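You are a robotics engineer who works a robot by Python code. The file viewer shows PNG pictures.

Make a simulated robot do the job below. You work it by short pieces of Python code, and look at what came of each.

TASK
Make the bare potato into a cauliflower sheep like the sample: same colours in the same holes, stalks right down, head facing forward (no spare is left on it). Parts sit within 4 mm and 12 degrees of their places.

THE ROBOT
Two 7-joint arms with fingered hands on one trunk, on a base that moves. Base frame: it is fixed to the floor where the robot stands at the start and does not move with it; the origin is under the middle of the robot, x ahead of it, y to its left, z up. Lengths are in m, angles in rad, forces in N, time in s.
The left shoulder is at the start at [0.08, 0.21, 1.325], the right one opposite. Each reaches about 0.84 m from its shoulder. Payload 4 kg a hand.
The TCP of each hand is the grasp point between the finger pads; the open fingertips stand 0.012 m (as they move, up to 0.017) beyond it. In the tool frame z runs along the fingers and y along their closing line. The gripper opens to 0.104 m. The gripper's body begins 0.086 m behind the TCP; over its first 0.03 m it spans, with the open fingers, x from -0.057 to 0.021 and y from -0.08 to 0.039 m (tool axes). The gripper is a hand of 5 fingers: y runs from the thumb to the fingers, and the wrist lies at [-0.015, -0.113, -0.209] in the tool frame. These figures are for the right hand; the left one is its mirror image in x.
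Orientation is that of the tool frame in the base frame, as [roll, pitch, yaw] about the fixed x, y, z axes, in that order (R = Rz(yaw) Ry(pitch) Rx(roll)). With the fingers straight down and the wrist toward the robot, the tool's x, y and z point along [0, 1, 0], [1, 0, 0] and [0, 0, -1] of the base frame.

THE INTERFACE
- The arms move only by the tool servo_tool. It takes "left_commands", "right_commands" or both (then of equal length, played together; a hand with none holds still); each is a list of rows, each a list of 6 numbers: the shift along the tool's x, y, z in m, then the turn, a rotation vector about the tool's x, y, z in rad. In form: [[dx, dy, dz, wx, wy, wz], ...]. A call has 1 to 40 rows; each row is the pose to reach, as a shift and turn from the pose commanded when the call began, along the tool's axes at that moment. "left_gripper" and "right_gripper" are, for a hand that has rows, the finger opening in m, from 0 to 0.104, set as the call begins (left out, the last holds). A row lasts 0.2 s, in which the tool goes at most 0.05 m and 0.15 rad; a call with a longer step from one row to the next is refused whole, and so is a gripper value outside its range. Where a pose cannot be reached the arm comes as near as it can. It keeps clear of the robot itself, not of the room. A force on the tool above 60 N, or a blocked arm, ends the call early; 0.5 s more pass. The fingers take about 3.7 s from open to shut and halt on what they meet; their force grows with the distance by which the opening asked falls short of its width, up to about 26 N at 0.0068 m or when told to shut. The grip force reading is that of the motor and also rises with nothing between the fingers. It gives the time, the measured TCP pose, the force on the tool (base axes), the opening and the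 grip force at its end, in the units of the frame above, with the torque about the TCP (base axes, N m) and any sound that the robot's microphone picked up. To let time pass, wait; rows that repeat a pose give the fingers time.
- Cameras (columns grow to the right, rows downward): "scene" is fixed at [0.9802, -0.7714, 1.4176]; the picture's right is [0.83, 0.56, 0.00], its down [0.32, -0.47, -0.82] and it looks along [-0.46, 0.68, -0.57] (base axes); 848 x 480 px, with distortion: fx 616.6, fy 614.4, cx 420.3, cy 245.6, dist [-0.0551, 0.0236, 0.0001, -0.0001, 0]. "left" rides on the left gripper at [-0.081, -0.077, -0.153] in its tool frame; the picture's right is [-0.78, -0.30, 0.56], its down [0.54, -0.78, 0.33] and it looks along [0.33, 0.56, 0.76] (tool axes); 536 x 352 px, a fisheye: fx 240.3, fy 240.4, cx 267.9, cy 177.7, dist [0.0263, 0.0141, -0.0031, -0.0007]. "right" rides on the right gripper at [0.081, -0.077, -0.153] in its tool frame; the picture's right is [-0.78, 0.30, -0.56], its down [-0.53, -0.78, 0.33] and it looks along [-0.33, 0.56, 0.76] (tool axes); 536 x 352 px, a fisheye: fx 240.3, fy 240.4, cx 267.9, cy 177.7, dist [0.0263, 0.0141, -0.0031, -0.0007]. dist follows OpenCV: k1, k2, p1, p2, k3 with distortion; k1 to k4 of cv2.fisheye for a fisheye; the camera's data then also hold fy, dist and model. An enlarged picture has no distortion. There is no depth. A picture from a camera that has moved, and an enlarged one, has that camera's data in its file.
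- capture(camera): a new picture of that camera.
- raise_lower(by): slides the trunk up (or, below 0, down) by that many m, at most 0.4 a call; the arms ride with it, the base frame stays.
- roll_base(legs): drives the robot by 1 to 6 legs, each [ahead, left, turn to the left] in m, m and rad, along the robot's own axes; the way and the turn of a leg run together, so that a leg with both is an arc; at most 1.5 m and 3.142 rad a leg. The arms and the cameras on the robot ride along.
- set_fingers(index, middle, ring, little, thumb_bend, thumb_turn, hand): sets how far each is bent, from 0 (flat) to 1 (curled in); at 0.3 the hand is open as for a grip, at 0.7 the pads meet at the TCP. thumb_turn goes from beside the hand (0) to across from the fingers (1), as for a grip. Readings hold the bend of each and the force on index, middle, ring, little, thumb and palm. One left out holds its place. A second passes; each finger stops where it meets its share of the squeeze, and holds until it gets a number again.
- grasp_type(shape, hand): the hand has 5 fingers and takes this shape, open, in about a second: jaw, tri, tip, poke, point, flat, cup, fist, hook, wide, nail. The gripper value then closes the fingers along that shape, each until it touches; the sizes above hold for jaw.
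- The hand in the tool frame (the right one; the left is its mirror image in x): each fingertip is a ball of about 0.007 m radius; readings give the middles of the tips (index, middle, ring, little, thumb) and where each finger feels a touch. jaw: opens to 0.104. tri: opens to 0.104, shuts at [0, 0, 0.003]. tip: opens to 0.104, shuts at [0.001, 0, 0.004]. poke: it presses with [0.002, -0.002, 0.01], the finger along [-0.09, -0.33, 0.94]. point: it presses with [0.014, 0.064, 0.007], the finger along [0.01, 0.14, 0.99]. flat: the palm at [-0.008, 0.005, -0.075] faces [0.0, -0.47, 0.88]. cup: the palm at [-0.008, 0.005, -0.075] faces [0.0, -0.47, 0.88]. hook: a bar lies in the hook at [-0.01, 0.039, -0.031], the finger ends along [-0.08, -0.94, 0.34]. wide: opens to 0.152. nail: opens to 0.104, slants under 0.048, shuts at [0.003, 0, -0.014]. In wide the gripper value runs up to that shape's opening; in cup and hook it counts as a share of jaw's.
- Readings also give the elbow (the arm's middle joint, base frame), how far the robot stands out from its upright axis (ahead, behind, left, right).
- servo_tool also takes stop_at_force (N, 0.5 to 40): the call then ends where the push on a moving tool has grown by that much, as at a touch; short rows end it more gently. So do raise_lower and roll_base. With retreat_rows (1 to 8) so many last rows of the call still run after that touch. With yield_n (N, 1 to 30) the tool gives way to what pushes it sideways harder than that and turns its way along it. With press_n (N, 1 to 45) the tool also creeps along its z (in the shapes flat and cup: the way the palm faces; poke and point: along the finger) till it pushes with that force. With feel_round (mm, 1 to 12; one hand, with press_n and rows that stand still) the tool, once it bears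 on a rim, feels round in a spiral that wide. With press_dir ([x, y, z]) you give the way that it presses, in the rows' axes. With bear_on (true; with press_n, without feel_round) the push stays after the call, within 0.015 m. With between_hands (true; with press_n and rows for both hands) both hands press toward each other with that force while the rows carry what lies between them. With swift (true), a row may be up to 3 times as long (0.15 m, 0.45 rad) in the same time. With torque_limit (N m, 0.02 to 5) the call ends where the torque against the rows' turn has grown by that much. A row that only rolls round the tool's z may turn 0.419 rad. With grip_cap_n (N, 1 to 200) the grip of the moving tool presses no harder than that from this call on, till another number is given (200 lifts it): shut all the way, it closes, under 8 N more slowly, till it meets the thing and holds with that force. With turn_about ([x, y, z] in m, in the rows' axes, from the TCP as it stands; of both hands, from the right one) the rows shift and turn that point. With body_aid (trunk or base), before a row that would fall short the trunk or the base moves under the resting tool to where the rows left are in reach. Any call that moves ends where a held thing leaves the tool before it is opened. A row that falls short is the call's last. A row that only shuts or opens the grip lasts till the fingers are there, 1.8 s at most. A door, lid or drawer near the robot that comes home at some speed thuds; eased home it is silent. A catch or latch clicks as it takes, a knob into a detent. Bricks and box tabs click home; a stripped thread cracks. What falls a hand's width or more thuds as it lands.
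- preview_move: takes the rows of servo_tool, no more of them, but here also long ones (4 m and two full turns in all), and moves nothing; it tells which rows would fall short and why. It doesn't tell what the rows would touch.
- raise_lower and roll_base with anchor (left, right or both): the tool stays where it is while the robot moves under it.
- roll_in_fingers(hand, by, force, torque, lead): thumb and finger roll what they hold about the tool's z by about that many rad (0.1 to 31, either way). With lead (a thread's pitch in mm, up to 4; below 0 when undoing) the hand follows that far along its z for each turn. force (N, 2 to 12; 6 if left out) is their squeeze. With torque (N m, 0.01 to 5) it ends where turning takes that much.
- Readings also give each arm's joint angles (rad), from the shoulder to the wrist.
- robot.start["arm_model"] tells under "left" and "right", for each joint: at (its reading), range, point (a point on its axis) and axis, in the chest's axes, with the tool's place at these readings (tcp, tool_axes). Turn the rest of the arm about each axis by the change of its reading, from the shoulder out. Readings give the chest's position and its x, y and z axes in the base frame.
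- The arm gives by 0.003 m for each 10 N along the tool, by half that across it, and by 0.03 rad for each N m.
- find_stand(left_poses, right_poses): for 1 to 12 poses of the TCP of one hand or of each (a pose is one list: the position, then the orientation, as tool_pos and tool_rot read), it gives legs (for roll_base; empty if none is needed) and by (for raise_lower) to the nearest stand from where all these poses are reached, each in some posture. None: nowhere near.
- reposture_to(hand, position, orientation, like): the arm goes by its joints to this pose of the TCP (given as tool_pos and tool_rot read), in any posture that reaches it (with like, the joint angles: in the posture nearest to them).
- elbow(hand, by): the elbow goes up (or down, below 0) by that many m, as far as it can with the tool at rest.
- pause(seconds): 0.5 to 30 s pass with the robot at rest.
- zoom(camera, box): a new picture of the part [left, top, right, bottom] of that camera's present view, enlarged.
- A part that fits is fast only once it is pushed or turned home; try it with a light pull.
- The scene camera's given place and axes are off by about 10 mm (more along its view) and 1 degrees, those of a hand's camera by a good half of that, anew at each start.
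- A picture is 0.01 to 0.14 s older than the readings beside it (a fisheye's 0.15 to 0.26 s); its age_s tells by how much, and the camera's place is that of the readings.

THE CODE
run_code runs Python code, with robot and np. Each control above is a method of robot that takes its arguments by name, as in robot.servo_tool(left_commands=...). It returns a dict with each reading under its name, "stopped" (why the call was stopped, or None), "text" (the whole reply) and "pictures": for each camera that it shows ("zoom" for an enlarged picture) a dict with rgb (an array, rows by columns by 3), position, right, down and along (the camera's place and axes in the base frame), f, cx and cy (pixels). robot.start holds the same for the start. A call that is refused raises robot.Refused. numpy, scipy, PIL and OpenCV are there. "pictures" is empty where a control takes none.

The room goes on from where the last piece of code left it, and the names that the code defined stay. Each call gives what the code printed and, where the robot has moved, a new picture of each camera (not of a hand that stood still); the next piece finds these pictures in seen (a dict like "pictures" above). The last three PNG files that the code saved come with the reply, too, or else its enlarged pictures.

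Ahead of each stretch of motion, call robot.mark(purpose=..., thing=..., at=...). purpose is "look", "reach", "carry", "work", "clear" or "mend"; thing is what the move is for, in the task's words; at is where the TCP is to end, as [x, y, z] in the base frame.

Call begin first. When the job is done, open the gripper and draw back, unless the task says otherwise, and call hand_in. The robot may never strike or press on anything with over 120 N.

Request:
begin()

```text
The code runs in /workdir/runs/start0.
clock: 0.0
left_tool_pos: [0.546, 0.036, 1.0781]
left_tool_rot: [-3.139, 0.001, 1.571]
left_force: [-0.5, 0.0, -0.3]
left_ft_torque: [0.01, -0.02, -0.01]
left_gripper_width: 0.1041
left_finger_force: 0.0
left_shape: jaw
left_bend: [0.3, 0.3, 0.3, 0.3, 0.3, 0.97]
left_finger forces: [0.0, 0.1, 0.0, 0.1, 0.1, 0.0]
left_fingertips: [[-0.0062, 0.0584, 0.003], [0.0108, 0.0594, 0.0042], [0.028, 0.0604, 0.0007], [0.0426, 0.0566, -0.019], [0.0, -0.0597, 0.0022]]
left_joint angles: [-0.372, 0.672, -0.072, 1.613, -0.218, -1.684, 0.351]
left_elbow: [0.2385, 0.1493, 1.079]
right_tool_pos: [0.3534, -0.3433, 1.0781]
right_tool_rot: [-3.14, -0.002, 1.571]
right_force: [0.3, 0.4, -0.6]
right_ft_torque: [-0.01, 0.01, -0.01]
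right_gripper_width: 0.1039
right_finger_force: 0.1
right_shape: jaw
right_bend: [0.3, 0.3, 0.3, 0.3, 0.3, 0.97]
right_finger forces: [0.1, 0.0, 0.0, 0.1, 0.1, 0.0]
right_fingertips: [[0.0061, 0.0571, 0.0035], [-0.0113, 0.0591, 0.0038], [-0.0278, 0.0592, -0.0003], [-0.0422, 0.0571, -0.0193], [0.0002, -0.0594, 0.0014]]
right_joint angles: [0.532, 0.281, 0.243, 2.26, 0.414, -2.012, -0.503]
right_elbow: [0.1383, -0.2399, 1.03]
trunk travel left (down, up): [-0.7, 0.14]
robot x, y, heading: [-0.0003, -0.0009, 0.002]
stands out: [0.623, 0.27, 0.293, 0.407]
chest position: [0.0031, -0.002, 1.325]
chest axes: [[1.0, 0.0, -0.0022], [0.0, 1.0, 0.0008], [0.0022, -0.0008, 1.0]]
at 0 s; pictures: scene, right, left
```

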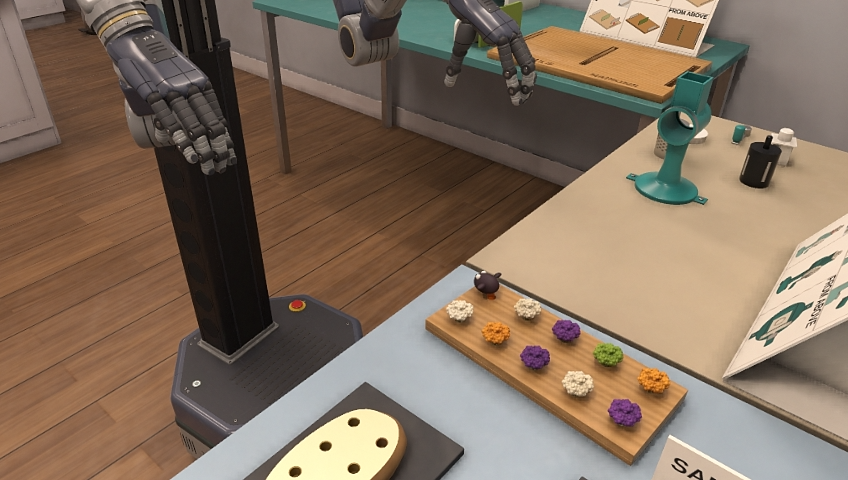

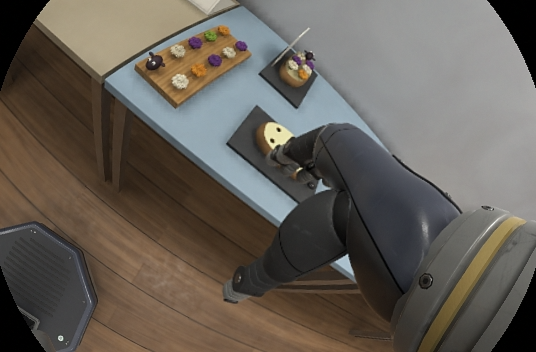

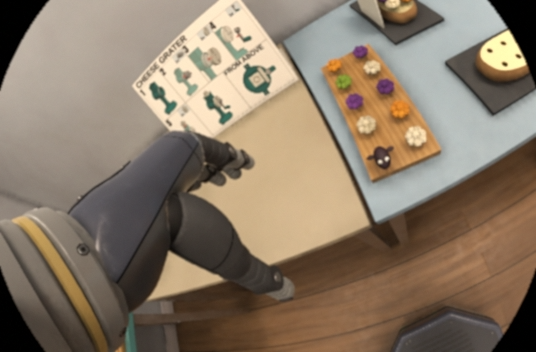

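```python
import numpy as np, cv2
from PIL import Image
print(robot.start.keys())
for k,p in robot.start['pictures'].items():
    print(k,{a:(b if a!='rgb' else b.shape) for a,b in p.items()})
print(robot.start['arm_model'])
z1=robot.zoom(camera='right',box=[255,20,345,110])
z2=robot.zoom(camera='right',box=[125,10,265,115])
z3=robot.zoom(camera='scene',box=[410,250,700,470])
for z in (z1,z2,z3):
    print({a:(b if a!='rgb' else b.shape) for a,b in z['pictures']['zoom'].items()})
print(z1['text'])
```

```text
dict_keys(['stopped', 'text', 'clock', 'left_tool_pos', 'left_tool_rot', 'left_force', 'left_ft_torque', 'left_gripper_width', 'left_finger_force', 'left_shape', 'left_bend', 'left_finger forces', 'left_fingertips', 'left_joint angles', 'left_elbow', 'right_tool_pos', 'right_tool_rot', 'right_force', 'right_ft_torque', 'right_gripper_width', 'right_finger_force', 'right_shape', 'right_bend', 'right_finger forces', 'right_fingertips', 'right_joint angles', 'right_elbow', 'trunk travel left (down, up)', 'robot x, y, heading', 'stands out', 'chest position', 'chest axes', 'pictures', 'arm_model'])
scene {'position': array([ 0.9802, -0.7714,  1.4176]), 'right': array([0.8283, 0.5603, 0.    ]), 'down': array([ 0.3193, -0.472 , -0.8218]), 'along': array([-0.4604,  0.6807, -0.5698]), 'f': 616.6, 'cx': 420.3, 'cy': 245.6, 'fy': 614.4, 'dist': array([-0.0551,  0.0236,  0.0001, -0.0001,  0.    ]), 'model': 'radial', 'age_s': 0.03, 'rgb': (480, 848, 3)}
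right {'position': array([ 0.2774, -0.2639,  1.2314]), 'right': array([ 0.2957, -0.7769,  0.5559]), 'down': array([-0.7778, -0.5337, -0.3322]), 'along': array([ 0.5547, -0.3341, -0.762 ]), 'f': 240.3, 'cx': 267.9, 'cy': 177.7, 'fy': 240.4, 'dist': array([ 0.0263,  0.0141, -0.0031, -0.0007]), 'model': 'fisheye', 'age_s': 0.188, 'rgb': (352, 536, 3)}
left {'position': array([ 0.4697, -0.0447,  1.2308]), 'right': array([-0.297 , -0.7753, -0.5573]), 'down': array([-0.7762,  0.536 , -0.3319]), 'along': array([ 0.5561,  0.334 , -0.761 ]), 'f': 240.3, 'cx': 267.9, 'cy': 177.7, 'fy': 240.4, 'dist': array([ 0.0263,  0.0141, -0.0031, -0.0007]), 'model': 'fisheye', 'age_s': 0.209, 'rgb': (352, 536, 3)}
{'left': {'at': [-0.37176, 0.67143, -0.07191, 1.61251, -0.21747, -1.68389, 0.35029], 'range': [[-1.8675, 1.8675], [-1.15192, 2.16421], [-2.56563, 2.56563], [0.03491, 2.56563], [-2.86234, 2.86234], [-2.00713, 2.00713], [-3.00197, 3.00197]], 'point': [[0.077, 0.2111, 0.0701], [0.0771, 0.211, 0.0001], [0.1294, 0.1906, -0.0702], [0.2375, 0.1501, -0.2468], [0.2901, 0.1222, -0.1689], [0.4279, 0.0528, -0.0354], [0.4702, 0.0528, -0.0912]], 'axis': [[-0.0022, 0.0008, 1.0], [-0.3632, -0.9317, -0.0001], [-0.5813, 0.2265, 0.7815], [-0.4146, -0.9089, -0.0449], [-0.6753, 0.3403, -0.6544], [-0.2732, -0.9395, -0.2067], [-0.6045, 0.0006, 0.7966]], 'slides': [False, False, False, False, False, False, False], 'tcp': [0.542, 0.0376, -0.2442], 'tool_axes': [[-0.0001, 1.0, -0.0008], [1.0, 0.0001, 0.0034], [0.0034, -0.0008, -1.0]]}, 'right': {'at': [0.53215, 0.2803, 0.2419, 2.26055, 0.41347, -2.01236, -0.50178], 'range': [[-1.8675, 1.8675], [-1.15192, 2.16421], [-2.56563, 2.56563], [0.03491, 2.56563], [-2.86234, 2.86234], [-2.00713, 2.00713], [-3.00197, 3.00197]], 'point': [[0.077, -0.2089, 0.0704], [0.0771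, -0.209, 0.0004], [0.0988, -0.2217, -0.086], [0.1356, -0.2377, -0.2931], [0.159, -0.2686, -0.203], [0.2351, -0.3572, -0.0358], [0.2774, -0.3573, -0.0915]], 'axis': [[0.0022, -0.0008, -1.0], [-0.5073, -0.8617, -0.0004], [0.2406, -0.1411, -0.9603], [-0.6908, -0.7199, -0.0672], [0.373, -0.4344, 0.8198], [-0.3836, -0.8768, -0.2901], [0.6043, -0.0008, -0.7967]], 'slides': [False, False, False, False, False, False, False], 'tcp': [0.3493, -0.3424, -0.2446], 'tool_axes': [[0.0005, 1.0, -0.0007], [1.0, -0.0005, 0.0032], [0.0032, -0.0007, -1.0]]}}
{'position': array([ 0.2774, -0.2639,  1.2314]), 'right': array([ 0.2957, -0.7769,  0.5559]), 'down': array([-0.7778, -0.5337, -0.3322]), 'along': array([ 0.5547, -0.3341, -0.762 ]), 'f': 1080.5, 'cx': 93.8, 'cy': 848.0, 'age_s': 0.188, 'rgb': (536, 536, 3)}
{'position': array([ 0.2774, -0.2639,  1.2314]), 'right': array([ 0.2957, -0.7769,  0.5559]), 'down': array([-0.7778, -0.5337, -0.3322]), 'along': array([ 0.5547, -0.3341, -0.762 ]), 'f': 677.5, 'cx': 544.3, 'cy': 677.4, 'age_s': 0.188, 'rgb': (536, 536, 3)}
{'position': array([ 0.9802, -0.7714,  1.4176]), 'right': array([0.8283, 0.5603, 0.    ]), 'down': array([ 0.3193, -0.472 , -0.8218]), 'along': array([-0.4604,  0.6807, -0.5698]), 'f': 1323.2, 'cx': 129.9, 'cy': -9.5, 'age_s': 0.03, 'rgb': (482, 848, 3)}
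4.50 times; it has an f, cx and cy of its own
at 0 s; pictures: 002_zoom.png, 003_zoom.png, 004_zoom.png
```

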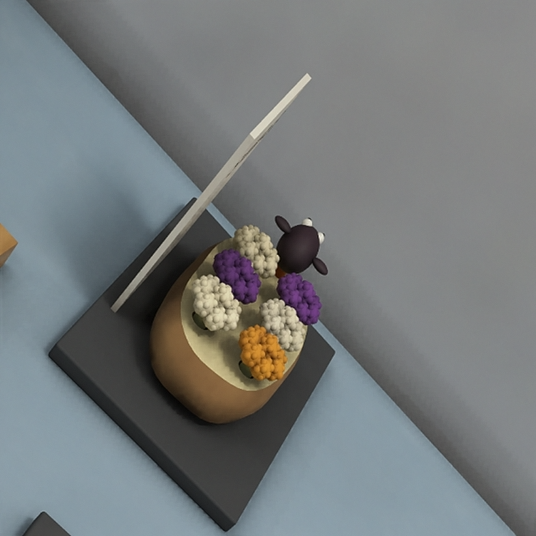

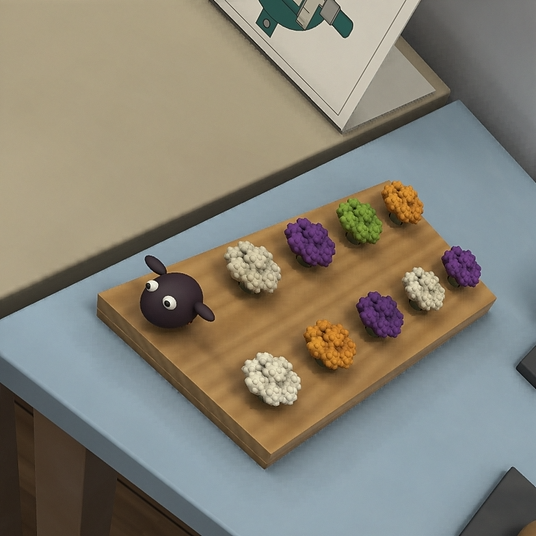

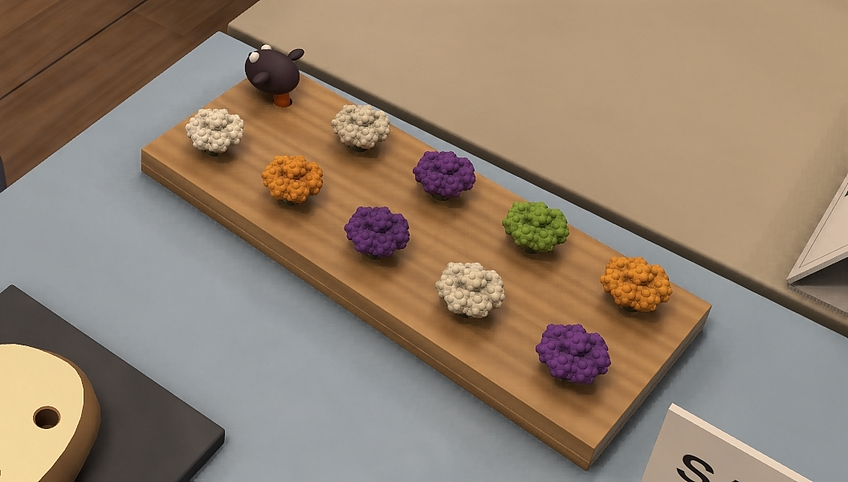

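```python
z4=robot.zoom(camera='scene',box=[240,370,480,480])
z5=robot.zoom(camera='left',box=[430,10,536,116])
z6=robot.zoom(camera='left',box=[310,35,460,185])
for z in (z4,z5,z6):
    print({a:(b if a!='rgb' else b.shape) for a,b in z['pictures']['zoom'].items()})
```

```text
{'position': array([ 0.9802, -0.7714,  1.4176]), 'right': array([0.8283, 0.5603, 0.    ]), 'down': array([ 0.3193, -0.472 , -0.8218]), 'along': array([-0.4604,  0.6807, -0.5698]), 'f': 2155.3, 'cx': 637.5, 'cy': -393.8, 'age_s': 0.03, 'rgb': (482, 848, 3)}
{'position': array([ 0.4697, -0.0447,  1.2308]), 'right': array([-0.297 , -0.7753, -0.5573]), 'down': array([-0.7762,  0.536 , -0.3319]), 'along': array([ 0.5561,  0.334 , -0.761 ]), 'f': 291.5, 'cx': -89.2, 'cy': 624.9, 'age_s': 0.209, 'rgb': (536, 536, 3)}
{'position': array([ 0.4697, -0.0447,  1.2308]), 'right': array([-0.297 , -0.7753, -0.5573]), 'down': array([-0.7762,  0.536 , -0.3319]), 'along': array([ 0.5561,  0.334 , -0.761 ]), 'f': 548.0, 'cx': -97.2, 'cy': 492.4, 'age_s': 0.209, 'rgb': (536, 536, 3)}
at 0 s; pictures: 005_zoom.png, 006_zoom.png, 007_zoom.png
```

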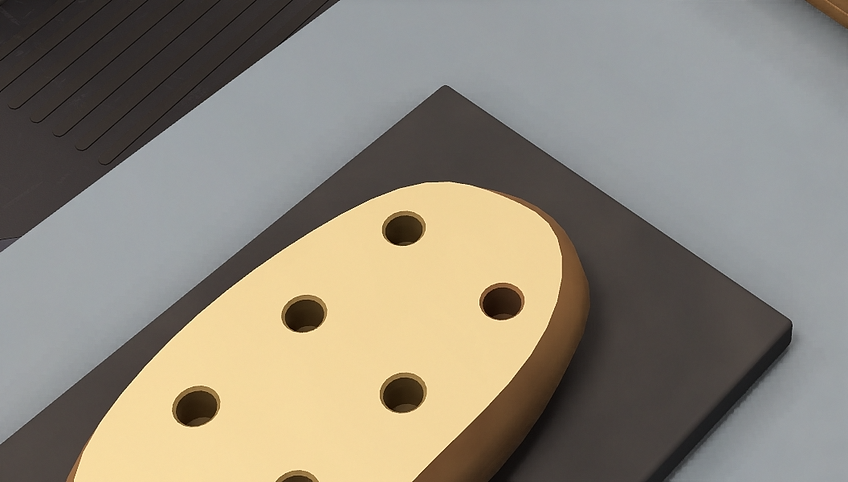

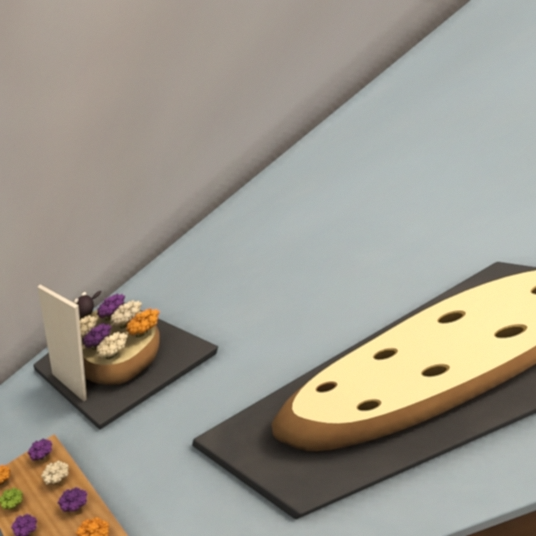

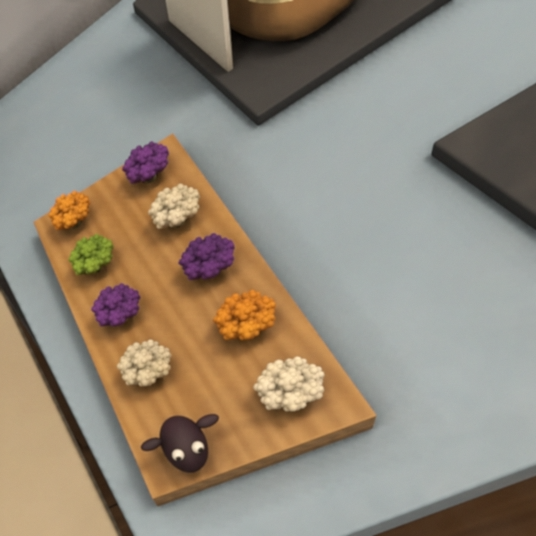

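```python
z7=robot.zoom(camera='right',box=[220,100,330,210])
z8=robot.zoom(camera='left',box=[345,0,450,70])
z9=robot.zoom(camera='scene',box=[430,255,560,335])
for z in (z7,z8,z9):
    print({a:(b if a!='rgb' else b.shape) for a,b in z['pictures']['zoom'].items()})
```

```text
{'position': array([ 0.2774, -0.2639,  1.2314]), 'right': array([ 0.2957, -0.7769,  0.5559]), 'down': array([-0.7778, -0.5337, -0.3322]), 'along': array([ 0.5547, -0.3341, -0.762 ]), 'f': 1113.2, 'cx': 232.2, 'cy': 380.8, 'age_s': 0.188, 'rgb': (536, 536, 3)}
{'position': array([ 0.4697, -0.0447,  1.2308]), 'right': array([-0.297 , -0.7753, -0.5573]), 'down': array([-0.7762,  0.536 , -0.3319]), 'along': array([ 0.5561,  0.334 , -0.761 ]), 'f': 661.3, 'cx': -234.3, 'cy': 806.8, 'age_s': 0.209, 'rgb': (536, 536, 3)}
{'position': array([ 0.9802, -0.7714,  1.4176]), 'right': array([0.8283, 0.5603, 0.    ]), 'down': array([ 0.3193, -0.472 , -0.8218]), 'along': array([-0.4604,  0.6807, -0.5698]), 'f': 3687.8, 'cx': -24.5, 'cy': -56.7, 'age_s': 0.03, 'rgb': (482, 848, 3)}
at 0 s; pictures: 008_zoom.png, 009_zoom.png, 010_zoom.png
```

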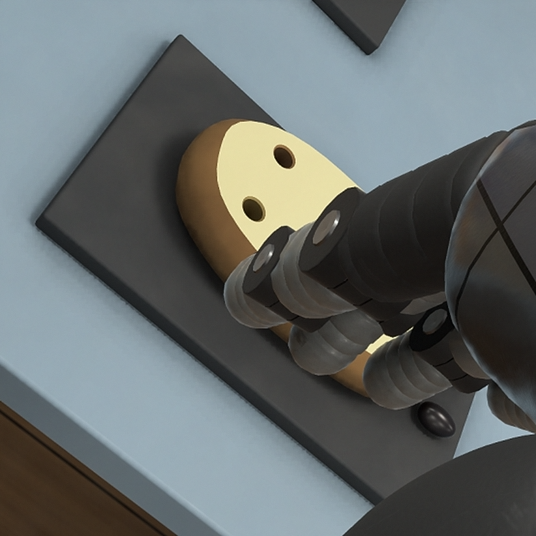

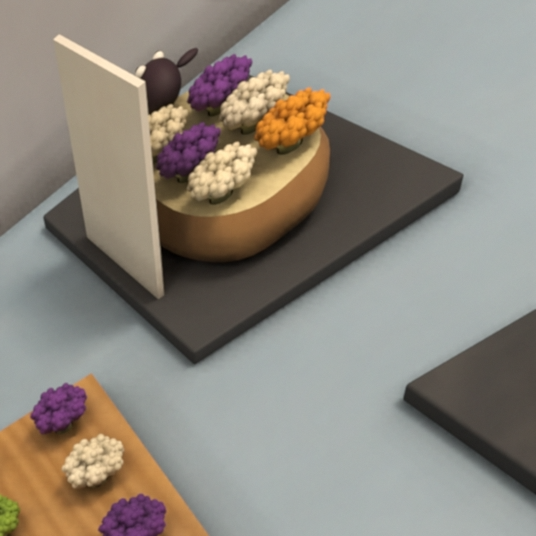

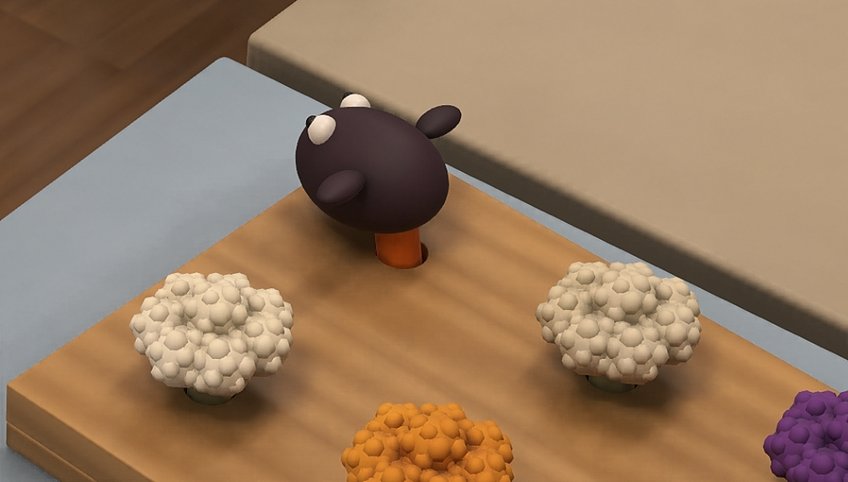

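```python
from scipy.spatial.transform import Rotation as Rot
def P(z): return z['pictures']['zoom'] if 'pictures' in z else z
def ray(p,uv):
    p=P(p)
    u,v=uv
    if 'model' in p:
        K=np.array([[p['f'],0,p['cx']],[0,p['fy'],p['cy']],[0,0,1]])
        pt=np.array([[[u,v]]],float)
        if p['model']=='fisheye': x,y=cv2.fisheye.undistortPoints(pt,K,np.array(p['dist'],float))[0,0]
        else: x,y=cv2.undistortPoints(pt,K,np.array(p['dist'],float))[0,0]
    else:
        x,y=(u-p['cx'])/p['f'],(v-p['cy'])/p['f']
    d=x*np.array(p['right'])+y*np.array(p['down'])+np.array(p['along'])
    return np.array(p['position']),d/np.linalg.norm(d)
def tri(obs):
    A=np.zeros((3,3));b=np.zeros(3);rs=[ray(p,uv) for p,uv in obs]
    for o,d in rs:
        M=np.eye(3)-np.outer(d,d);A+=M;b+=M@o
    X=np.linalg.solve(A,b)
    return X,[np.linalg.norm(np.cross(X-o,d)) for o,d in rs]
def onz(p,uv,z):
    o,d=ray(p,uv);return o+d*(z-o[2])/d[2]
def proj(p,X):
    p=P(p);X=np.array(X)-p['position']
    c=np.array([X@p['right'],X@p['down'],X@p['along']])
    if 'model' in p:
        K=np.array([[p['f'],0,p['cx']],[0,p['fy'],p['cy']],[0,0,1]])
        if p['model']=='fisheye': return cv2.fisheye.projectPoints(c.reshape(1,1,3),np.zeros(3),np.zeros(3),K,np.array(p['dist'],float))[0].ravel()
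        return cv2.projectPoints(c.reshape(1,1,3),np.zeros(3),np.zeros(3),K,np.array(p['dist'],float))[0].ravel()
    return np.array([p['cx']+p['f']*c[0]/c[2],p['cy']+p['f']*c[1]/c[2]])
np.set_printoptions(precision=4,suppress=True)
pts={
'A':[(z3,(141,150)),(z2,(266,455)),(z6,(375,416))],
'B':[(z3,(587,451)),(z2,(495,298)),(z6,(173,134))],
'C':[(z3,(711,307)),(z2,(388,181)),(z6,(35,224))],
'D':[(z2,(97,298)),(z6,(155,498))],
'w1':[(z3,(215,130)),(z2,(271,379)),(z6,(289,384))],
'o1':[(z3,(292,178)),(z2,(330,344)),(z6,(245,314))],
'p1':[(z3,(377,231)),(z2,(380,314)),(z6,(207,256))],
'w2':[(z3,(470,289)),(z2,(424,288)),(z6,(174,206))],
'p2':[(z3,(573,352)),(z2,(462,266)),(z6,(146,161))],
'head':[(z3,(272,71)),(z2,(169,299)),(z6,(184,443))],
'w3':[(z3,(360,126)),(z2,(252,266)),(z6,(145,363))],
'p3':[(z3,(444,173)),(z2,(310,242)),(z6,(116,304))],
'g':[(z3,(535,225)),(z2,(359,221)),(z6,(91,255))],
'o2':[(z3,(635,283)),(z2,(402,202)),(z6,(69,210))],
'slate1':[(z4,(446,86)),(z7,(35,222)),(z5,(297,511))],
'slate2':[(z4,(792,322)),(z7,(180,35)),(z5,(193,440))],
'h1':[(z4,(403.5,228.5)),(z7,(254,209)),(z5,(369,405))],
'h2':[(z4,(502,301.5)),(z7,(284,157)),(z5,(326,387))],
'h3':[(z4,(304,313.5)),(z5,(435,370))],
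'h4':[(z4,(403,392.5)),(z5,(385,354))],
'h5':[(z4,(196.5,406)),(z5,(511,331))],
's_o':[(z1,(262,353)),(z8,(293,120))],
's_w':[(z1,(216,303)),(z8,(222,172))],
's_p':[(z1,(237,276)),(z8,(189,150))],
's_w2':[(z1,(283,324)),(z8,(255,99))],
's_p2':[(z1,(299,298)),(z8,(221,82))],
's_head':[(z1,(298,248)),(z8,(160,82))],
}
for k,o in pts.items():
    X,e=tri(o);print(k,X,np.array(e)*1000)
```

```text
A [ 0.6073 -0.191   0.8086] [8.9934 3.9335 6.8019]
B [ 0.9397 -0.2532  0.8061] [9.7498 5.0965 4.8542]
C [ 0.9667 -0.1127  0.8061] [6.9507 4.1981 2.9588]
D [ 0.6382 -0.0501  0.8068] [2.8497 2.8497]
w1 [ 0.649  -0.1645  0.8286] [8.2941 3.357  5.8023]
o1 [ 0.7144 -0.1768  0.8286] [8.1749 3.5468 5.4135]
p1 [ 0.7802 -0.1885  0.8277] [7.9289 3.7776 4.6582]
w2 [ 0.8461 -0.2005  0.827 ] [7.8576 3.9563 4.1184]
p2 [ 0.912  -0.2128  0.8268] [7.2271 3.7746 3.7144]
head [ 0.6499 -0.0898  0.8317] [7.1545 3.7703 5.3189]
w3 [ 0.7273 -0.1046  0.829 ] [7.9436 3.9904 4.8517]
p3 [ 0.7932 -0.1167  0.8286] [7.3994 3.4536 4.8393]
g [ 0.8588 -0.128   0.8272] [7.1169 3.3501 4.2561]
o2 [ 0.9251 -0.1401  0.8264] [7.4485 3.7836 4.2228]
slate1 [ 0.6072 -0.332   0.7977] [10.3181  4.3131  9.9062]
slate2 [ 0.7684 -0.3492  0.7977] [8.5905 3.6603 5.3235]
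h1 [ 0.6576 -0.4166  0.8365] [9.7879 3.8511 6.3781]
h2 [ 0.7016 -0.4211  0.836 ] [9.412  3.732  6.1115]
h3 [ 0.652  -0.4625  0.8344] [8.5778 8.5778]
h4 [ 0.6958 -0.4668  0.8336] [8.0662 8.0662]
h5 [ 0.6471 -0.5067  0.8336] [8.7295 8.7295]
s_o [ 0.9648 -0.4147  0.8539] [1.5336 1.5336]
s_w [ 0.9703 -0.3715  0.8545] [1.1544 1.1544]
s_p [ 1.0127 -0.3766  0.8556] [1.0591 1.0591]
s_w2 [ 1.0088 -0.4205  0.855 ] [1.8714 1.8714]
s_p2 [ 1.0496 -0.4246  0.8559] [1.6063 1.6063]
s_head [ 1.0946 -0.4085  0.8606] [0.4434 0.4434]
at 0 s; pictures: none, as the robot has not moved
```

```python
S0=robot.start['pictures']
for n,uv in dict(blue_corner=(463,265),blue_edge=(172,479),beige_corner=(468,260),beige_far=(657,118)).items():
    print(n,onz(S0['scene'],uv,0.79))
print('olive?',onz(z7,(435,419),0.805), 'head hole',onz(z5,(540,290),0.834))
def Rdown(az):  # tool y at azimuth az (deg), fingers down
    a=np.radians(az);y=np.array([np.cos(a),np.sin(a),0]);z=np.array([0,0,-1.]);return np.column_stack([np.cross(y,z),y,z])
def rpy(R): return Rot.from_matrix(R).as_euler('xyz')
def Rof(r): return Rot.from_euler('xyz',r).as_matrix()
AM=robot.start['arm_model']
def fk(side,q):
    m=AM[side];R=np.eye(3);t=np.zeros(3);pts=[]
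    for i in range(7):
        p=np.array(m['point'][i]);a=np.array(m['axis'][i]);a/=np.linalg.norm(a)
        pts.append(R@p+t)
        Ri=Rot.from_rotvec(a*(q[i]-m['at'][i])).as_matrix()
        t=t+R@(p-Ri@p);R=R@Ri
    return R@np.array(m['tcp'])+t,R@np.array(m['tool_axes']).T,pts
from scipy.optimize import least_squares
def ik(side,pos,R,chest,q0=None):
    m=AM[side];rg=np.array(m['range']);q0=np.clip(np.array(m['at'] if q0 is None else q0),rg[:,0]+.02,rg[:,1]-.02)
    def f(q):
        p,Rq,_=fk(side,q)
        return np.r_[(p+chest-pos)*10,Rot.from_matrix(Rq@R.T).as_rotvec()*2,0.01*(q-rg.mean(1))/(rg[:,1]-rg[:,0])*4]
    s=least_squares(f,q0,bounds=(rg[:,0],rg[:,1]))
    return s.x,np.linalg.norm(s.fun[:6]),fk(side,s.x)[2][3]+chest
poses=[((0.65,-0.09,0.83),-11),((0.65,-0.09,0.83),-101),((0.846,-0.2,0.825),39),((0.846,-0.2,0.825),0),((0.727,-0.105,0.825),39),((0.793,-0.117,0.825),39),((0.649,-0.165,0.825),-30),((0.657,-0.417,0.88),39),((0.69,-0.51,0.88),-51),((0.665,-0.55,0.88),84),((0.665,-0.55,0.88),-6)]
for b in [(0.18,-0.10),(0.22,-0.14)]:
    print(b)
    for p,az in poses:
        q,e,el=ik('right',np.array(p),Rdown(az),np.array([b[0],b[1],1.325]))
        print(p,az,q.round(2),round(e,3),el.round(2))
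print(robot.find_stand(right_poses=[list(p)+list(rpy(Rdown(az))) for p,az in poses])['text'])
```

```text
blue_corner [ 0.5663 -0.0291  0.79  ]
blue_edge [ 0.5018 -0.5805  0.79  ]
beige_corner [ 0.566  -0.0118  0.79  ]
beige_far [0.6545 0.8031 0.79  ]
olive? [ 0.6465 -0.5773  0.805 ] head hole [ 0.672  -0.5349  0.834 ]
(0.18, -0.1)
(0.65, -0.09, 0.83) -11 [-0.42  0.27 -0.36  1.27 -0.46 -1.18  1.07] 0.0 [ 0.32 -0.29  1.03]
(0.65, -0.09, 0.83) -101 [-0.68  0.98 -0.12  0.18 -0.28 -1.68  2.53] 0.001 [ 0.44 -0.16  1.14]
(0.846, -0.2, 0.825) 39 [-0.06  0.91  0.08  0.29  0.5  -0.74 -0.98] 0.001 [ 0.48 -0.29  1.13]
(0.846, -0.2, 0.825) 0 [-0.18  0.75 -0.05  0.56 -0.16 -0.68  0.32] 0.0 [ 0.44 -0.28  1.09]
(0.727, -0.105, 0.825) 39 [-0.12  0.45 -0.3   1.03  0.37 -0.85 -0.4 ] 0.0 [ 0.37 -0.3   1.05]
(0.793, -0.117, 0.825) 39 [-0.16  0.68 -0.19  0.68  0.46 -0.77 -0.57] 0.0 [ 0.43 -0.29  1.08]
(0.649, -0.165, 0.825) -30 [-0.34  0.21 -0.3   1.32 -0.55 -1.29  1.26] 0.0 [ 0.3  -0.3   1.03]
(0.657, -0.417, 0.88) 39 [ 0.39  0.33  0.19  1.36  0.55 -1.48 -1.26] 0.0 [ 0.33 -0.34  1.04]
(0.69, -0.51, 0.88) -51 [ 0.07  0.33  0.36  1.37 -0.42 -1.11  0.52] 0.0 [ 0.34 -0.31  1.04]
(0.665, -0.55, 0.88) 84 [ 0.7   1.05  0.16  0.21  0.37 -1.67 -2.25] 0.001 [ 0.45 -0.47  1.16]
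(0.665, -0.55, 0.88) -6 [ 0.44  0.37  0.36  1.32  0.29 -1.18 -0.75] 0.0 [ 0.34 -0.34  1.04]
(0.22, -0.14)
(0.65, -0.09, 0.83) -11 [-0.51  0.28 -0.45  1.28 -0.48 -1.27  1.23] 0.0 [ 0.36 -0.33  1.03]
(0.65, -0.09, 0.83) -101 [-0.79  0.96 -0.1   0.22 -0.24 -1.73  2.62] 0.001 [ 0.46 -0.18  1.14]
(0.846, -0.2, 0.825) 39 [-0.09  0.7  -0.14  0.64  0.51 -0.8  -0.72] 0.0 [ 0.48 -0.34  1.08]
(0.846, -0.2, 0.825) 0 [-0.26  0.61 -0.09  0.77 -0.22 -0.79  0.46] 0.0 [ 0.45 -0.31  1.07]
(0.727, -0.105, 0.825) 39 [-0.19  0.37 -0.36  1.14  0.26 -0.85 -0.22] 0.0 [ 0.39 -0.34  1.04]
(0.793, -0.117, 0.825) 39 [-0.2   0.57 -0.29  0.85  0.38 -0.79 -0.36] 0.0 [ 0.44 -0.33  1.06]
(0.649, -0.165, 0.825) -30 [-0.41  0.19 -0.41  1.35 -0.56 -1.39  1.41] 0.0 [ 0.34 -0.34  1.03]
(0.657, -0.417, 0.88) 39 [ 0.27  0.15  0.25  1.57  0.56 -1.47 -1.19] 0.0 [ 0.32 -0.35  1.03]
(0.69, -0.51, 0.88) -51 [ 0.04  0.16  0.25  1.56 -0.41 -1.18  0.64] 0.0 [ 0.33 -0.35  1.03]
(0.665, -0.55, 0.88) 84 [ 0.69  0.73  0.04  0.77  0.51 -1.87 -2.12] 0.0 [ 0.44 -0.47  1.09]
(0.665, -0.55, 0.88) -6 [ 0.33  0.18  0.41  1.54  0.32 -1.2  -0.69] 0.0 [ 0.33 -0.35  1.03]
legs: [[0.225, -0.15, 0.0], [0.0, 0.0, 0.524]]
by: -0.1
at 0 s; pictures: scene
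```

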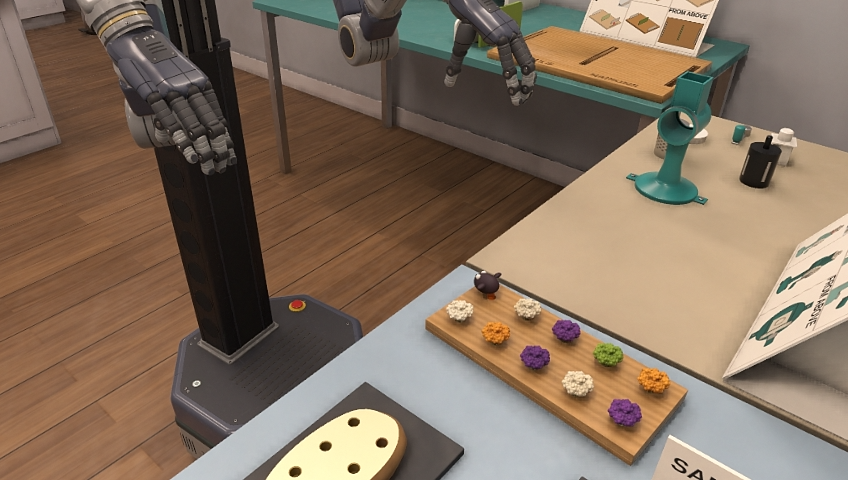

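```python
state={'r':robot.start}
def cur(side,r=None):
    r=r or state['r'];return np.array(r[side+'_tool_pos']),Rof(r[side+'_tool_rot'])
CAM={}
for s in ('left','right'):
    p,R=cur(s);c=S0[s]
    CAM[s]=(R.T@(c['position']-p),R.T@np.column_stack([c['right'],c['down'],c['along']]))
    print(CAM[s])
def campic(side,p,R):
    c=dict(S0[side]);Rc=R@CAM[side][1];c.update(position=p+R@CAM[side][0],right=Rc[:,0],down=Rc[:,1],along=Rc[:,2]);return c
for az in (-30,-45):
  for pit in (15,25):
    R=Rdown(az)@Rot.from_rotvec([-np.radians(pit),0,0]).as_matrix()
    p=np.array([0.31,0.29,0.90])
    c=campic('left',p+[0.22,-0.15,0],R)
    q,e,el=ik('left',p,R,np.array([0,0,1.325]))
    print(az,pit,R[:,2],c['position'],[proj(c,X).round() for X in [(0.675,-0.47,0.84),(0.65,-0.09,0.83),(0.846,-0.2,0.83)]],q.round(2),round(e,3),el)
def line_rows(p0,R0,p1,R1,vmax=0.035,wmax=0.12,nmin=2,ease=True):
    d=R0.T@(np.array(p1)-p0);w=Rot.from_matrix(R0.T@R1).as_rotvec()
    k=1.4 if ease else 1
    n=max(nmin,int(np.ceil(k*max(np.linalg.norm(d)/vmax,np.linalg.norm(w)/wmax))))
    t=np.arange(1,n+1)/n
    s=(0.25*t+0.75*(3*t**2-2*t**3)) if ease else t
    return [list(map(float,np.r_[d*a,w*a])) for a in s]
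RL=Rdown(-45)@Rot.from_rotvec([-np.radians(25),0,0]).as_matrix();pL=np.array([0.31,0.29,0.90])
rowsL=line_rows(*cur('left'),pL,RL)
print(len(rowsL),robot.preview_move(left_commands=rowsL)['text'])
```

```text
(array([-0.0808, -0.0767, -0.1524]), array([[-0.7747,  0.5365,  0.3346],
       [-0.2957, -0.7752,  0.5581],
       [ 0.5588,  0.3334,  0.7592]]))
(array([ 0.0797, -0.0762, -0.153 ]), array([[-0.7758, -0.5342, -0.3357],
       [ 0.2947, -0.7774,  0.5558],
       [-0.5579,  0.3324,  0.7604]]))
-30 15 [ 0.2241 -0.1294 -0.9659] [0.3912 0.1268 1.0274] [array([408., -20.]), array([346.,  82.]), array([305.,  51.])] [ 0.08 -0.39  0.69  1.88  1.13 -1.33 -1.38] 0.0 [-0.0501  0.1875  1.0537]
-30 25 [ 0.366  -0.2113 -0.9063] [0.3736 0.137  1.0057] [array([423.,   7.]), array([360., 103.]), array([324.,  77.])] [ 0.15 -0.41  0.71  1.77  1.35 -1.34 -1.57] 0.0 [-0.0523  0.1785  1.0557]
-45 15 [ 0.183  -0.183  -0.9659] [0.3925 0.1631 1.0274] [array([350.,   1.]), array([309.,  97.]), array([264.,  78.])] [ 0.17 -0.17  0.73  1.77  1.02 -1.7  -1.58] 0.0 [0.0156 0.1865 1.0318]
-45 25 [ 0.2988 -0.2988 -0.9063] [0.3781 0.1775 1.0057] [array([369.,  30.]), array([324., 118.]), array([285., 103.])] [ 0.21 -0.16  0.8   1.65  1.18 -1.74 -1.7 ] 0.0 [0.0211 0.1844 1.0309]
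16 every row is in reach
left fingertips at the last pose, as now bent (base frame): [[0.344, 0.249, 0.922], [0.357, 0.26, 0.922], [0.368, 0.272, 0.926], [0.371, 0.291, 0.942], [0.273, 0.328, 0.874]]
at 0 s; pictures: scene
```

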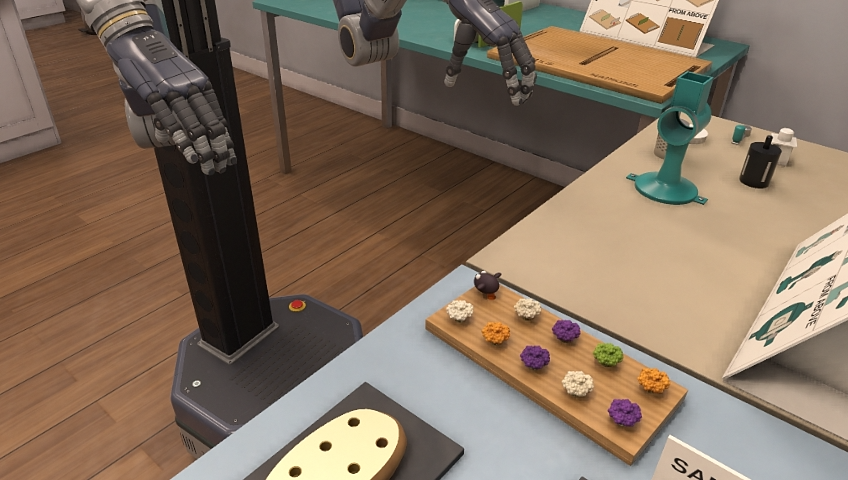

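```python
LOG=[]
def brief(r,side='right'):
    state['r']=r;LOG.append(r)
    print('t',r['clock'],'stopped',r['stopped'])
    for k in ('tool_pos','tool_rot','force','ft_torque','gripper_width','finger_force','finger forces','joint angles'):
        if side+'_'+k in r: print('  ',k,r[side+'_'+k])
RL=Rdown(-45)@Rot.from_rotvec([-np.radians(30),0,0]).as_matrix();pL=np.array([0.31,0.305,0.905])
rowsL=line_rows(*cur('left'),pL,RL)
robot.mark(purpose='clear',thing='left hand, out of the way of the tray',at=list(pL))
r=robot.servo_tool(left_commands=rowsL);brief(r,'left')
robot.mark(purpose='reach',thing='cauliflower florets and bare potato',at=[0.573,-0.493,1.078])
r=robot.roll_base(legs=[[0.22,-0.15,0.0]]);brief(r);print(r['text'])
```

```text
t 3.8 stopped None
   tool_pos [0.3109, 0.3059, 0.9063]
   tool_rot [2.615, -0.001, 0.782]
   force [-0.3, 0.4, 0.5]
   ft_torque [0.01, 0.01, 0.02]
   gripper_width 0.1041
   finger_force 0.1
   finger forces [0.0, 0.1, 0.1, 0.1, 0.0, 0.0]
   joint angles [0.29, -0.065, 0.86, 1.559, 1.18, -1.887, -1.773]
t 6.2 stopped None
   tool_pos [0.5725, -0.4937, 1.0794]
   tool_rot [-3.14, -0.003, 1.569]
   force [-0.3, -0.7, -0.6]
   ft_torque [-0.02, 0.02, -0.01]
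   gripper_width 0.1039
   finger_force 0.1
   finger forces [0.0, 0.0, 0.1, 0.0, 0.0, 0.0]
   joint angles [0.531, 0.283, 0.241, 2.257, 0.412, -2.012, -0.501]
clock: 6.2
left_tool_pos: [0.5316, 0.157, 0.9064]
left_tool_rot: [2.618, 0.002, 0.781]
left_force: [0.1, 0.3, 0.6]
left_ft_torque: [-0.01, 0.0, 0.03]
left_gripper_width: 0.1041
left_finger_force: 0.0
left_shape: jaw
left_bend: [0.3, 0.3, 0.3, 0.3, 0.3, 0.97]
left_finger forces: [0.1, 0.1, 0.1, 0.0, 0.0, 0.0]
left_fingertips: [[-0.0062, 0.0584, 0.003], [0.0108, 0.0594, 0.0042], [0.028, 0.0604, 0.0007], [0.0426, 0.0566, -0.019], [0.0, -0.0597, 0.0022]]
left_joint angles: [0.288, -0.065, 0.86, 1.557, 1.178, -1.885, -1.772]
left_elbow: [0.2714, 0.0386, 1.0298]
right_tool_pos: [0.5725, -0.4937, 1.0794]
right_tool_rot: [-3.14, -0.003, 1.569]
right_force: [-0.3, -0.7, -0.6]
right_ft_torque: [-0.02, 0.02, -0.01]
right_gripper_width: 0.1039
right_finger_force: 0.1
right_shape: jaw
right_bend: [0.3, 0.3, 0.3, 0.3, 0.3, 0.97]
right_finger forces: [0.0, 0.0, 0.1, 0.0, 0.0, 0.0]
right_fingertips: [[0.0061, 0.0571, 0.0035], [-0.0113, 0.0591, 0.0038], [-0.0278, 0.0592, -0.0003], [-0.0422, 0.0571, -0.0193], [0.0002, -0.0594, 0.0014]]
right_joint angles: [0.531, 0.283, 0.241, 2.257, 0.412, -2.012, -0.501]
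right_elbow: [0.3599, -0.3862, 1.033]
trunk travel left (down, up): [-0.7, 0.14]
robot x, y, heading: [0.2195, -0.1504, -0.004]
stands out: [0.43, 0.27, 0.514, 0.406]
chest position: [0.2216, -0.1491, 1.3255]
chest axes: [[1.0, -0.0019, -0.0016], [0.0019, 1.0, 0.0002], [0.0016, -0.0002, 1.0]]
at 6 s; pictures: scene, right, left
```

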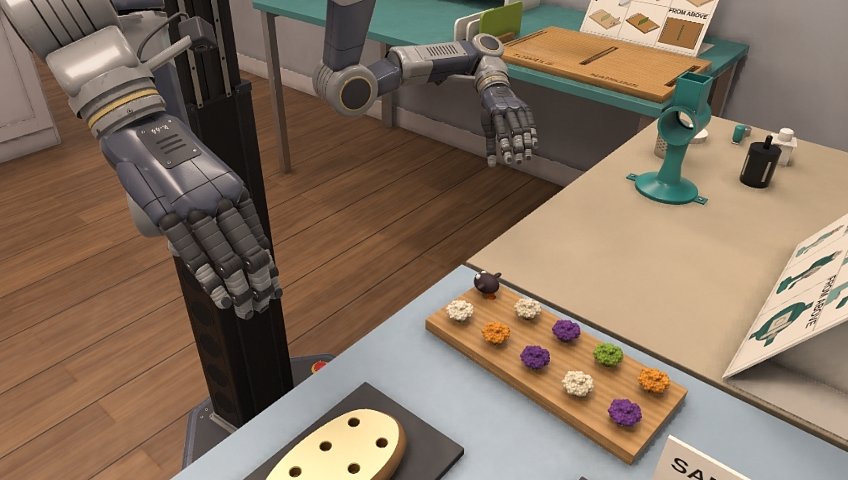

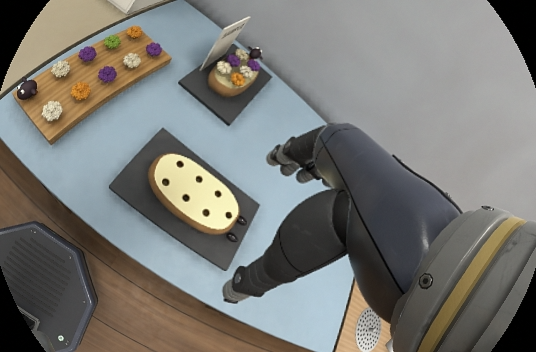

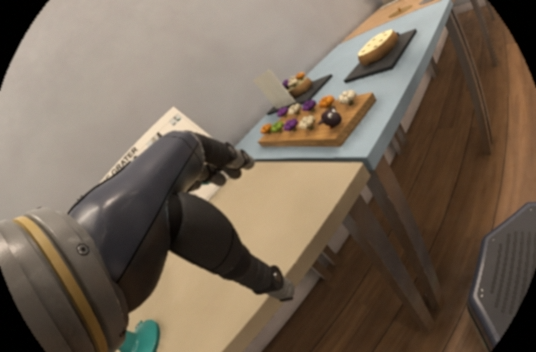

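```python
V1=dict(seen)
a1=robot.zoom(camera='right',box=[140,135,260,255])
a2=robot.zoom(camera='right',box=[195,28,275,108])
a3=robot.zoom(camera='right',box=[30,15,180,150])
for z in (a1,a2,a3):
    print({a:(b if a!='rgb' else b.shape) for a,b in z['pictures']['zoom'].items()})
```

```text
{'position': array([ 0.4971, -0.4123,  1.2303]), 'right': array([ 0.2958, -0.7784,  0.5537]), 'down': array([-0.7791, -0.532 , -0.3316]), 'along': array([ 0.5528, -0.3333, -0.7638]), 'f': 937.9, 'cx': 566.6, 'cy': 189.0, 'age_s': 0.208, 'rgb': (536, 536, 3)}
{'position': array([ 0.4971, -0.4123,  1.2303]), 'right': array([ 0.2958, -0.7784,  0.5537]), 'down': array([-0.7791, -0.532 , -0.3316]), 'along': array([ 0.5528, -0.3333, -0.7638]), 'f': 1237.7, 'cx': 467.5, 'cy': 904.3, 'age_s': 0.208, 'rgb': (536, 536, 3)}
{'position': array([ 0.4971, -0.4123,  1.2303]), 'right': array([ 0.2958, -0.7784,  0.5537]), 'down': array([-0.7791, -0.532 , -0.3316]), 'along': array([ 0.5528, -0.3333, -0.7638]), 'f': 264.9, 'cx': 567.8, 'cy': 567.8, 'age_s': 0.208, 'rgb': (536, 536, 3)}
at 6 s; pictures: 018_zoom.png, 019_zoom.png, 020_zoom.png
```

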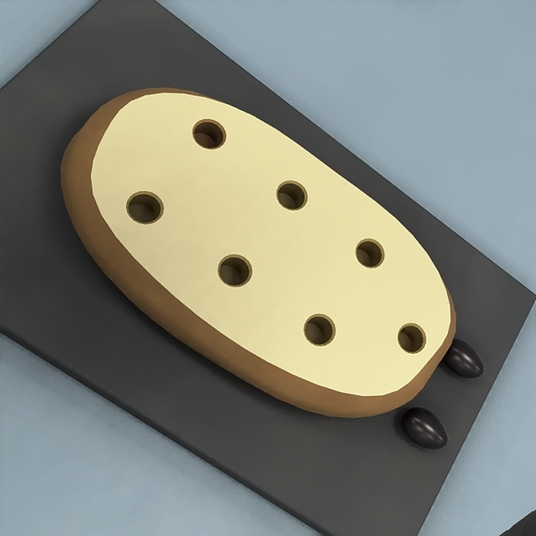

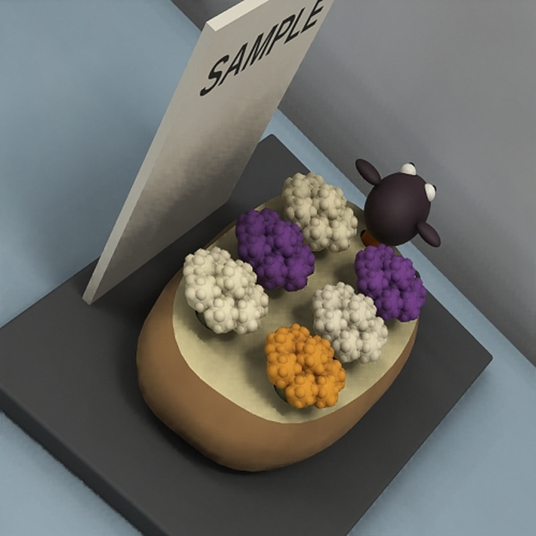

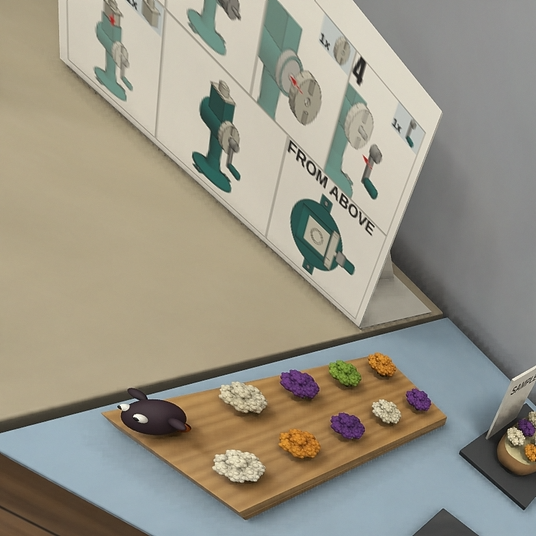

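```python
b1=robot.zoom(camera='left',box=[345,15,415,85])
b2=robot.zoom(camera='left',box=[270,55,330,115])
b3=robot.zoom(camera='left',box=[295,80,365,150])
for z in (b1,b2,b3):
    print({a:(b if a!='rgb' else b.shape) for a,b in z['pictures']['zoom'].items()})
```

```text
{'position': array([0.3719, 0.2007, 0.9996]), 'right': array([-0.5359, -0.5632, -0.6289]), 'down': array([ 0.0222,  0.7354, -0.6774]), 'along': array([ 0.844 , -0.377 , -0.3816]), 'f': 1085.1, 'cx': -368.2, 'cy': 989.3, 'age_s': 0.195, 'rgb': (536, 536, 3)}
{'position': array([0.3719, 0.2007, 0.9996]), 'right': array([-0.5359, -0.5632, -0.6289]), 'down': array([ 0.0222,  0.7354, -0.6774]), 'along': array([ 0.844 , -0.377 , -0.3816]), 'f': 1781.6, 'cx': 4.0, 'cy': 1010.6, 'age_s': 0.195, 'rgb': (536, 536, 3)}
{'position': array([0.3719, 0.2007, 0.9996]), 'right': array([-0.5359, -0.5632, -0.6289]), 'down': array([ 0.0222,  0.7354, -0.6774]), 'along': array([ 0.844 , -0.377 , -0.3816]), 'f': 1596.6, 'cx': -181.3, 'cy': 721.1, 'age_s': 0.195, 'rgb': (536, 536, 3)}
at 6 s; pictures: 021_zoom.png, 022_zoom.png, 023_zoom.png
```

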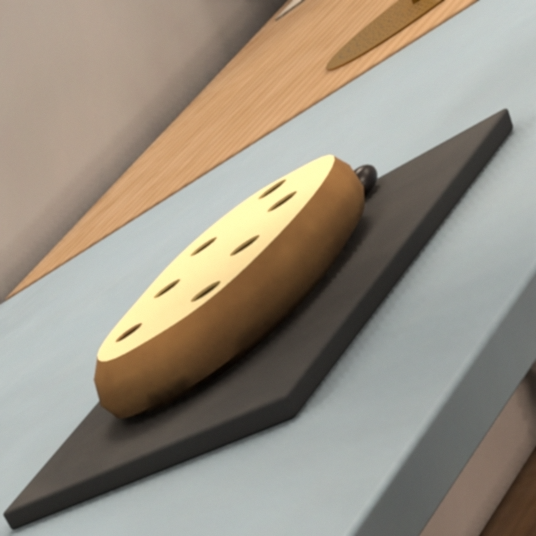

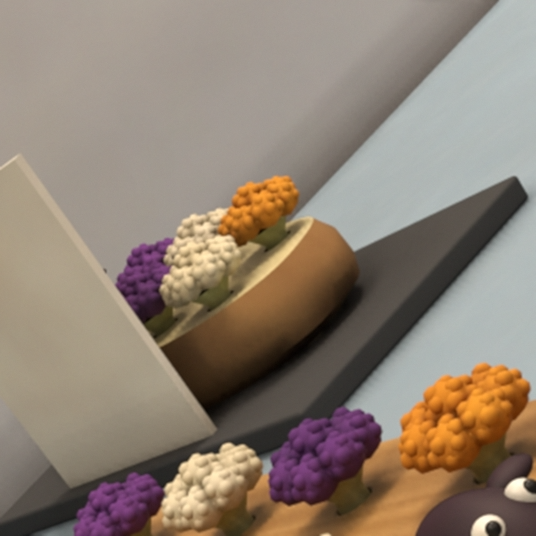

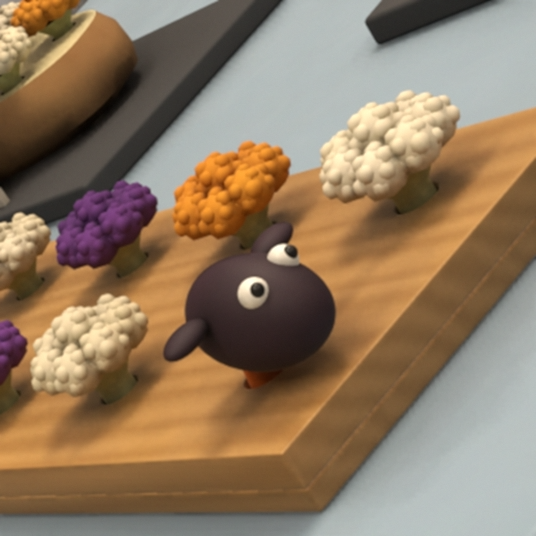

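```python
def zoom_at(cam,X,half,pic=None):
    pic=pic or robot.capture(camera=cam)['pictures'][cam]
    u,v=proj(pic,X);H,W=pic['rgb'].shape[:2]
    hx,hy=(half,half) if cam!='scene' else (half,half*482/848)
    u=np.clip(u,hx,W-hx);v=np.clip(v,hy,H-hy)
    return robot.zoom(camera=cam,box=[int(u-hx),int(v-hy),int(u+hx),int(v+hy)])['pictures']['zoom']
c1=zoom_at('scene',(0.675,-0.44,0.83),65,V1['scene'])
c2=zoom_at('right',(0.67,-0.47,0.83),85,V1['right'])
c3=robot.zoom(camera='right',box=[8,65,88,145])['pictures']['zoom']
```

```text
at 6 s; pictures: 024_zoom.png, 025_zoom.png, 026_zoom.png
```

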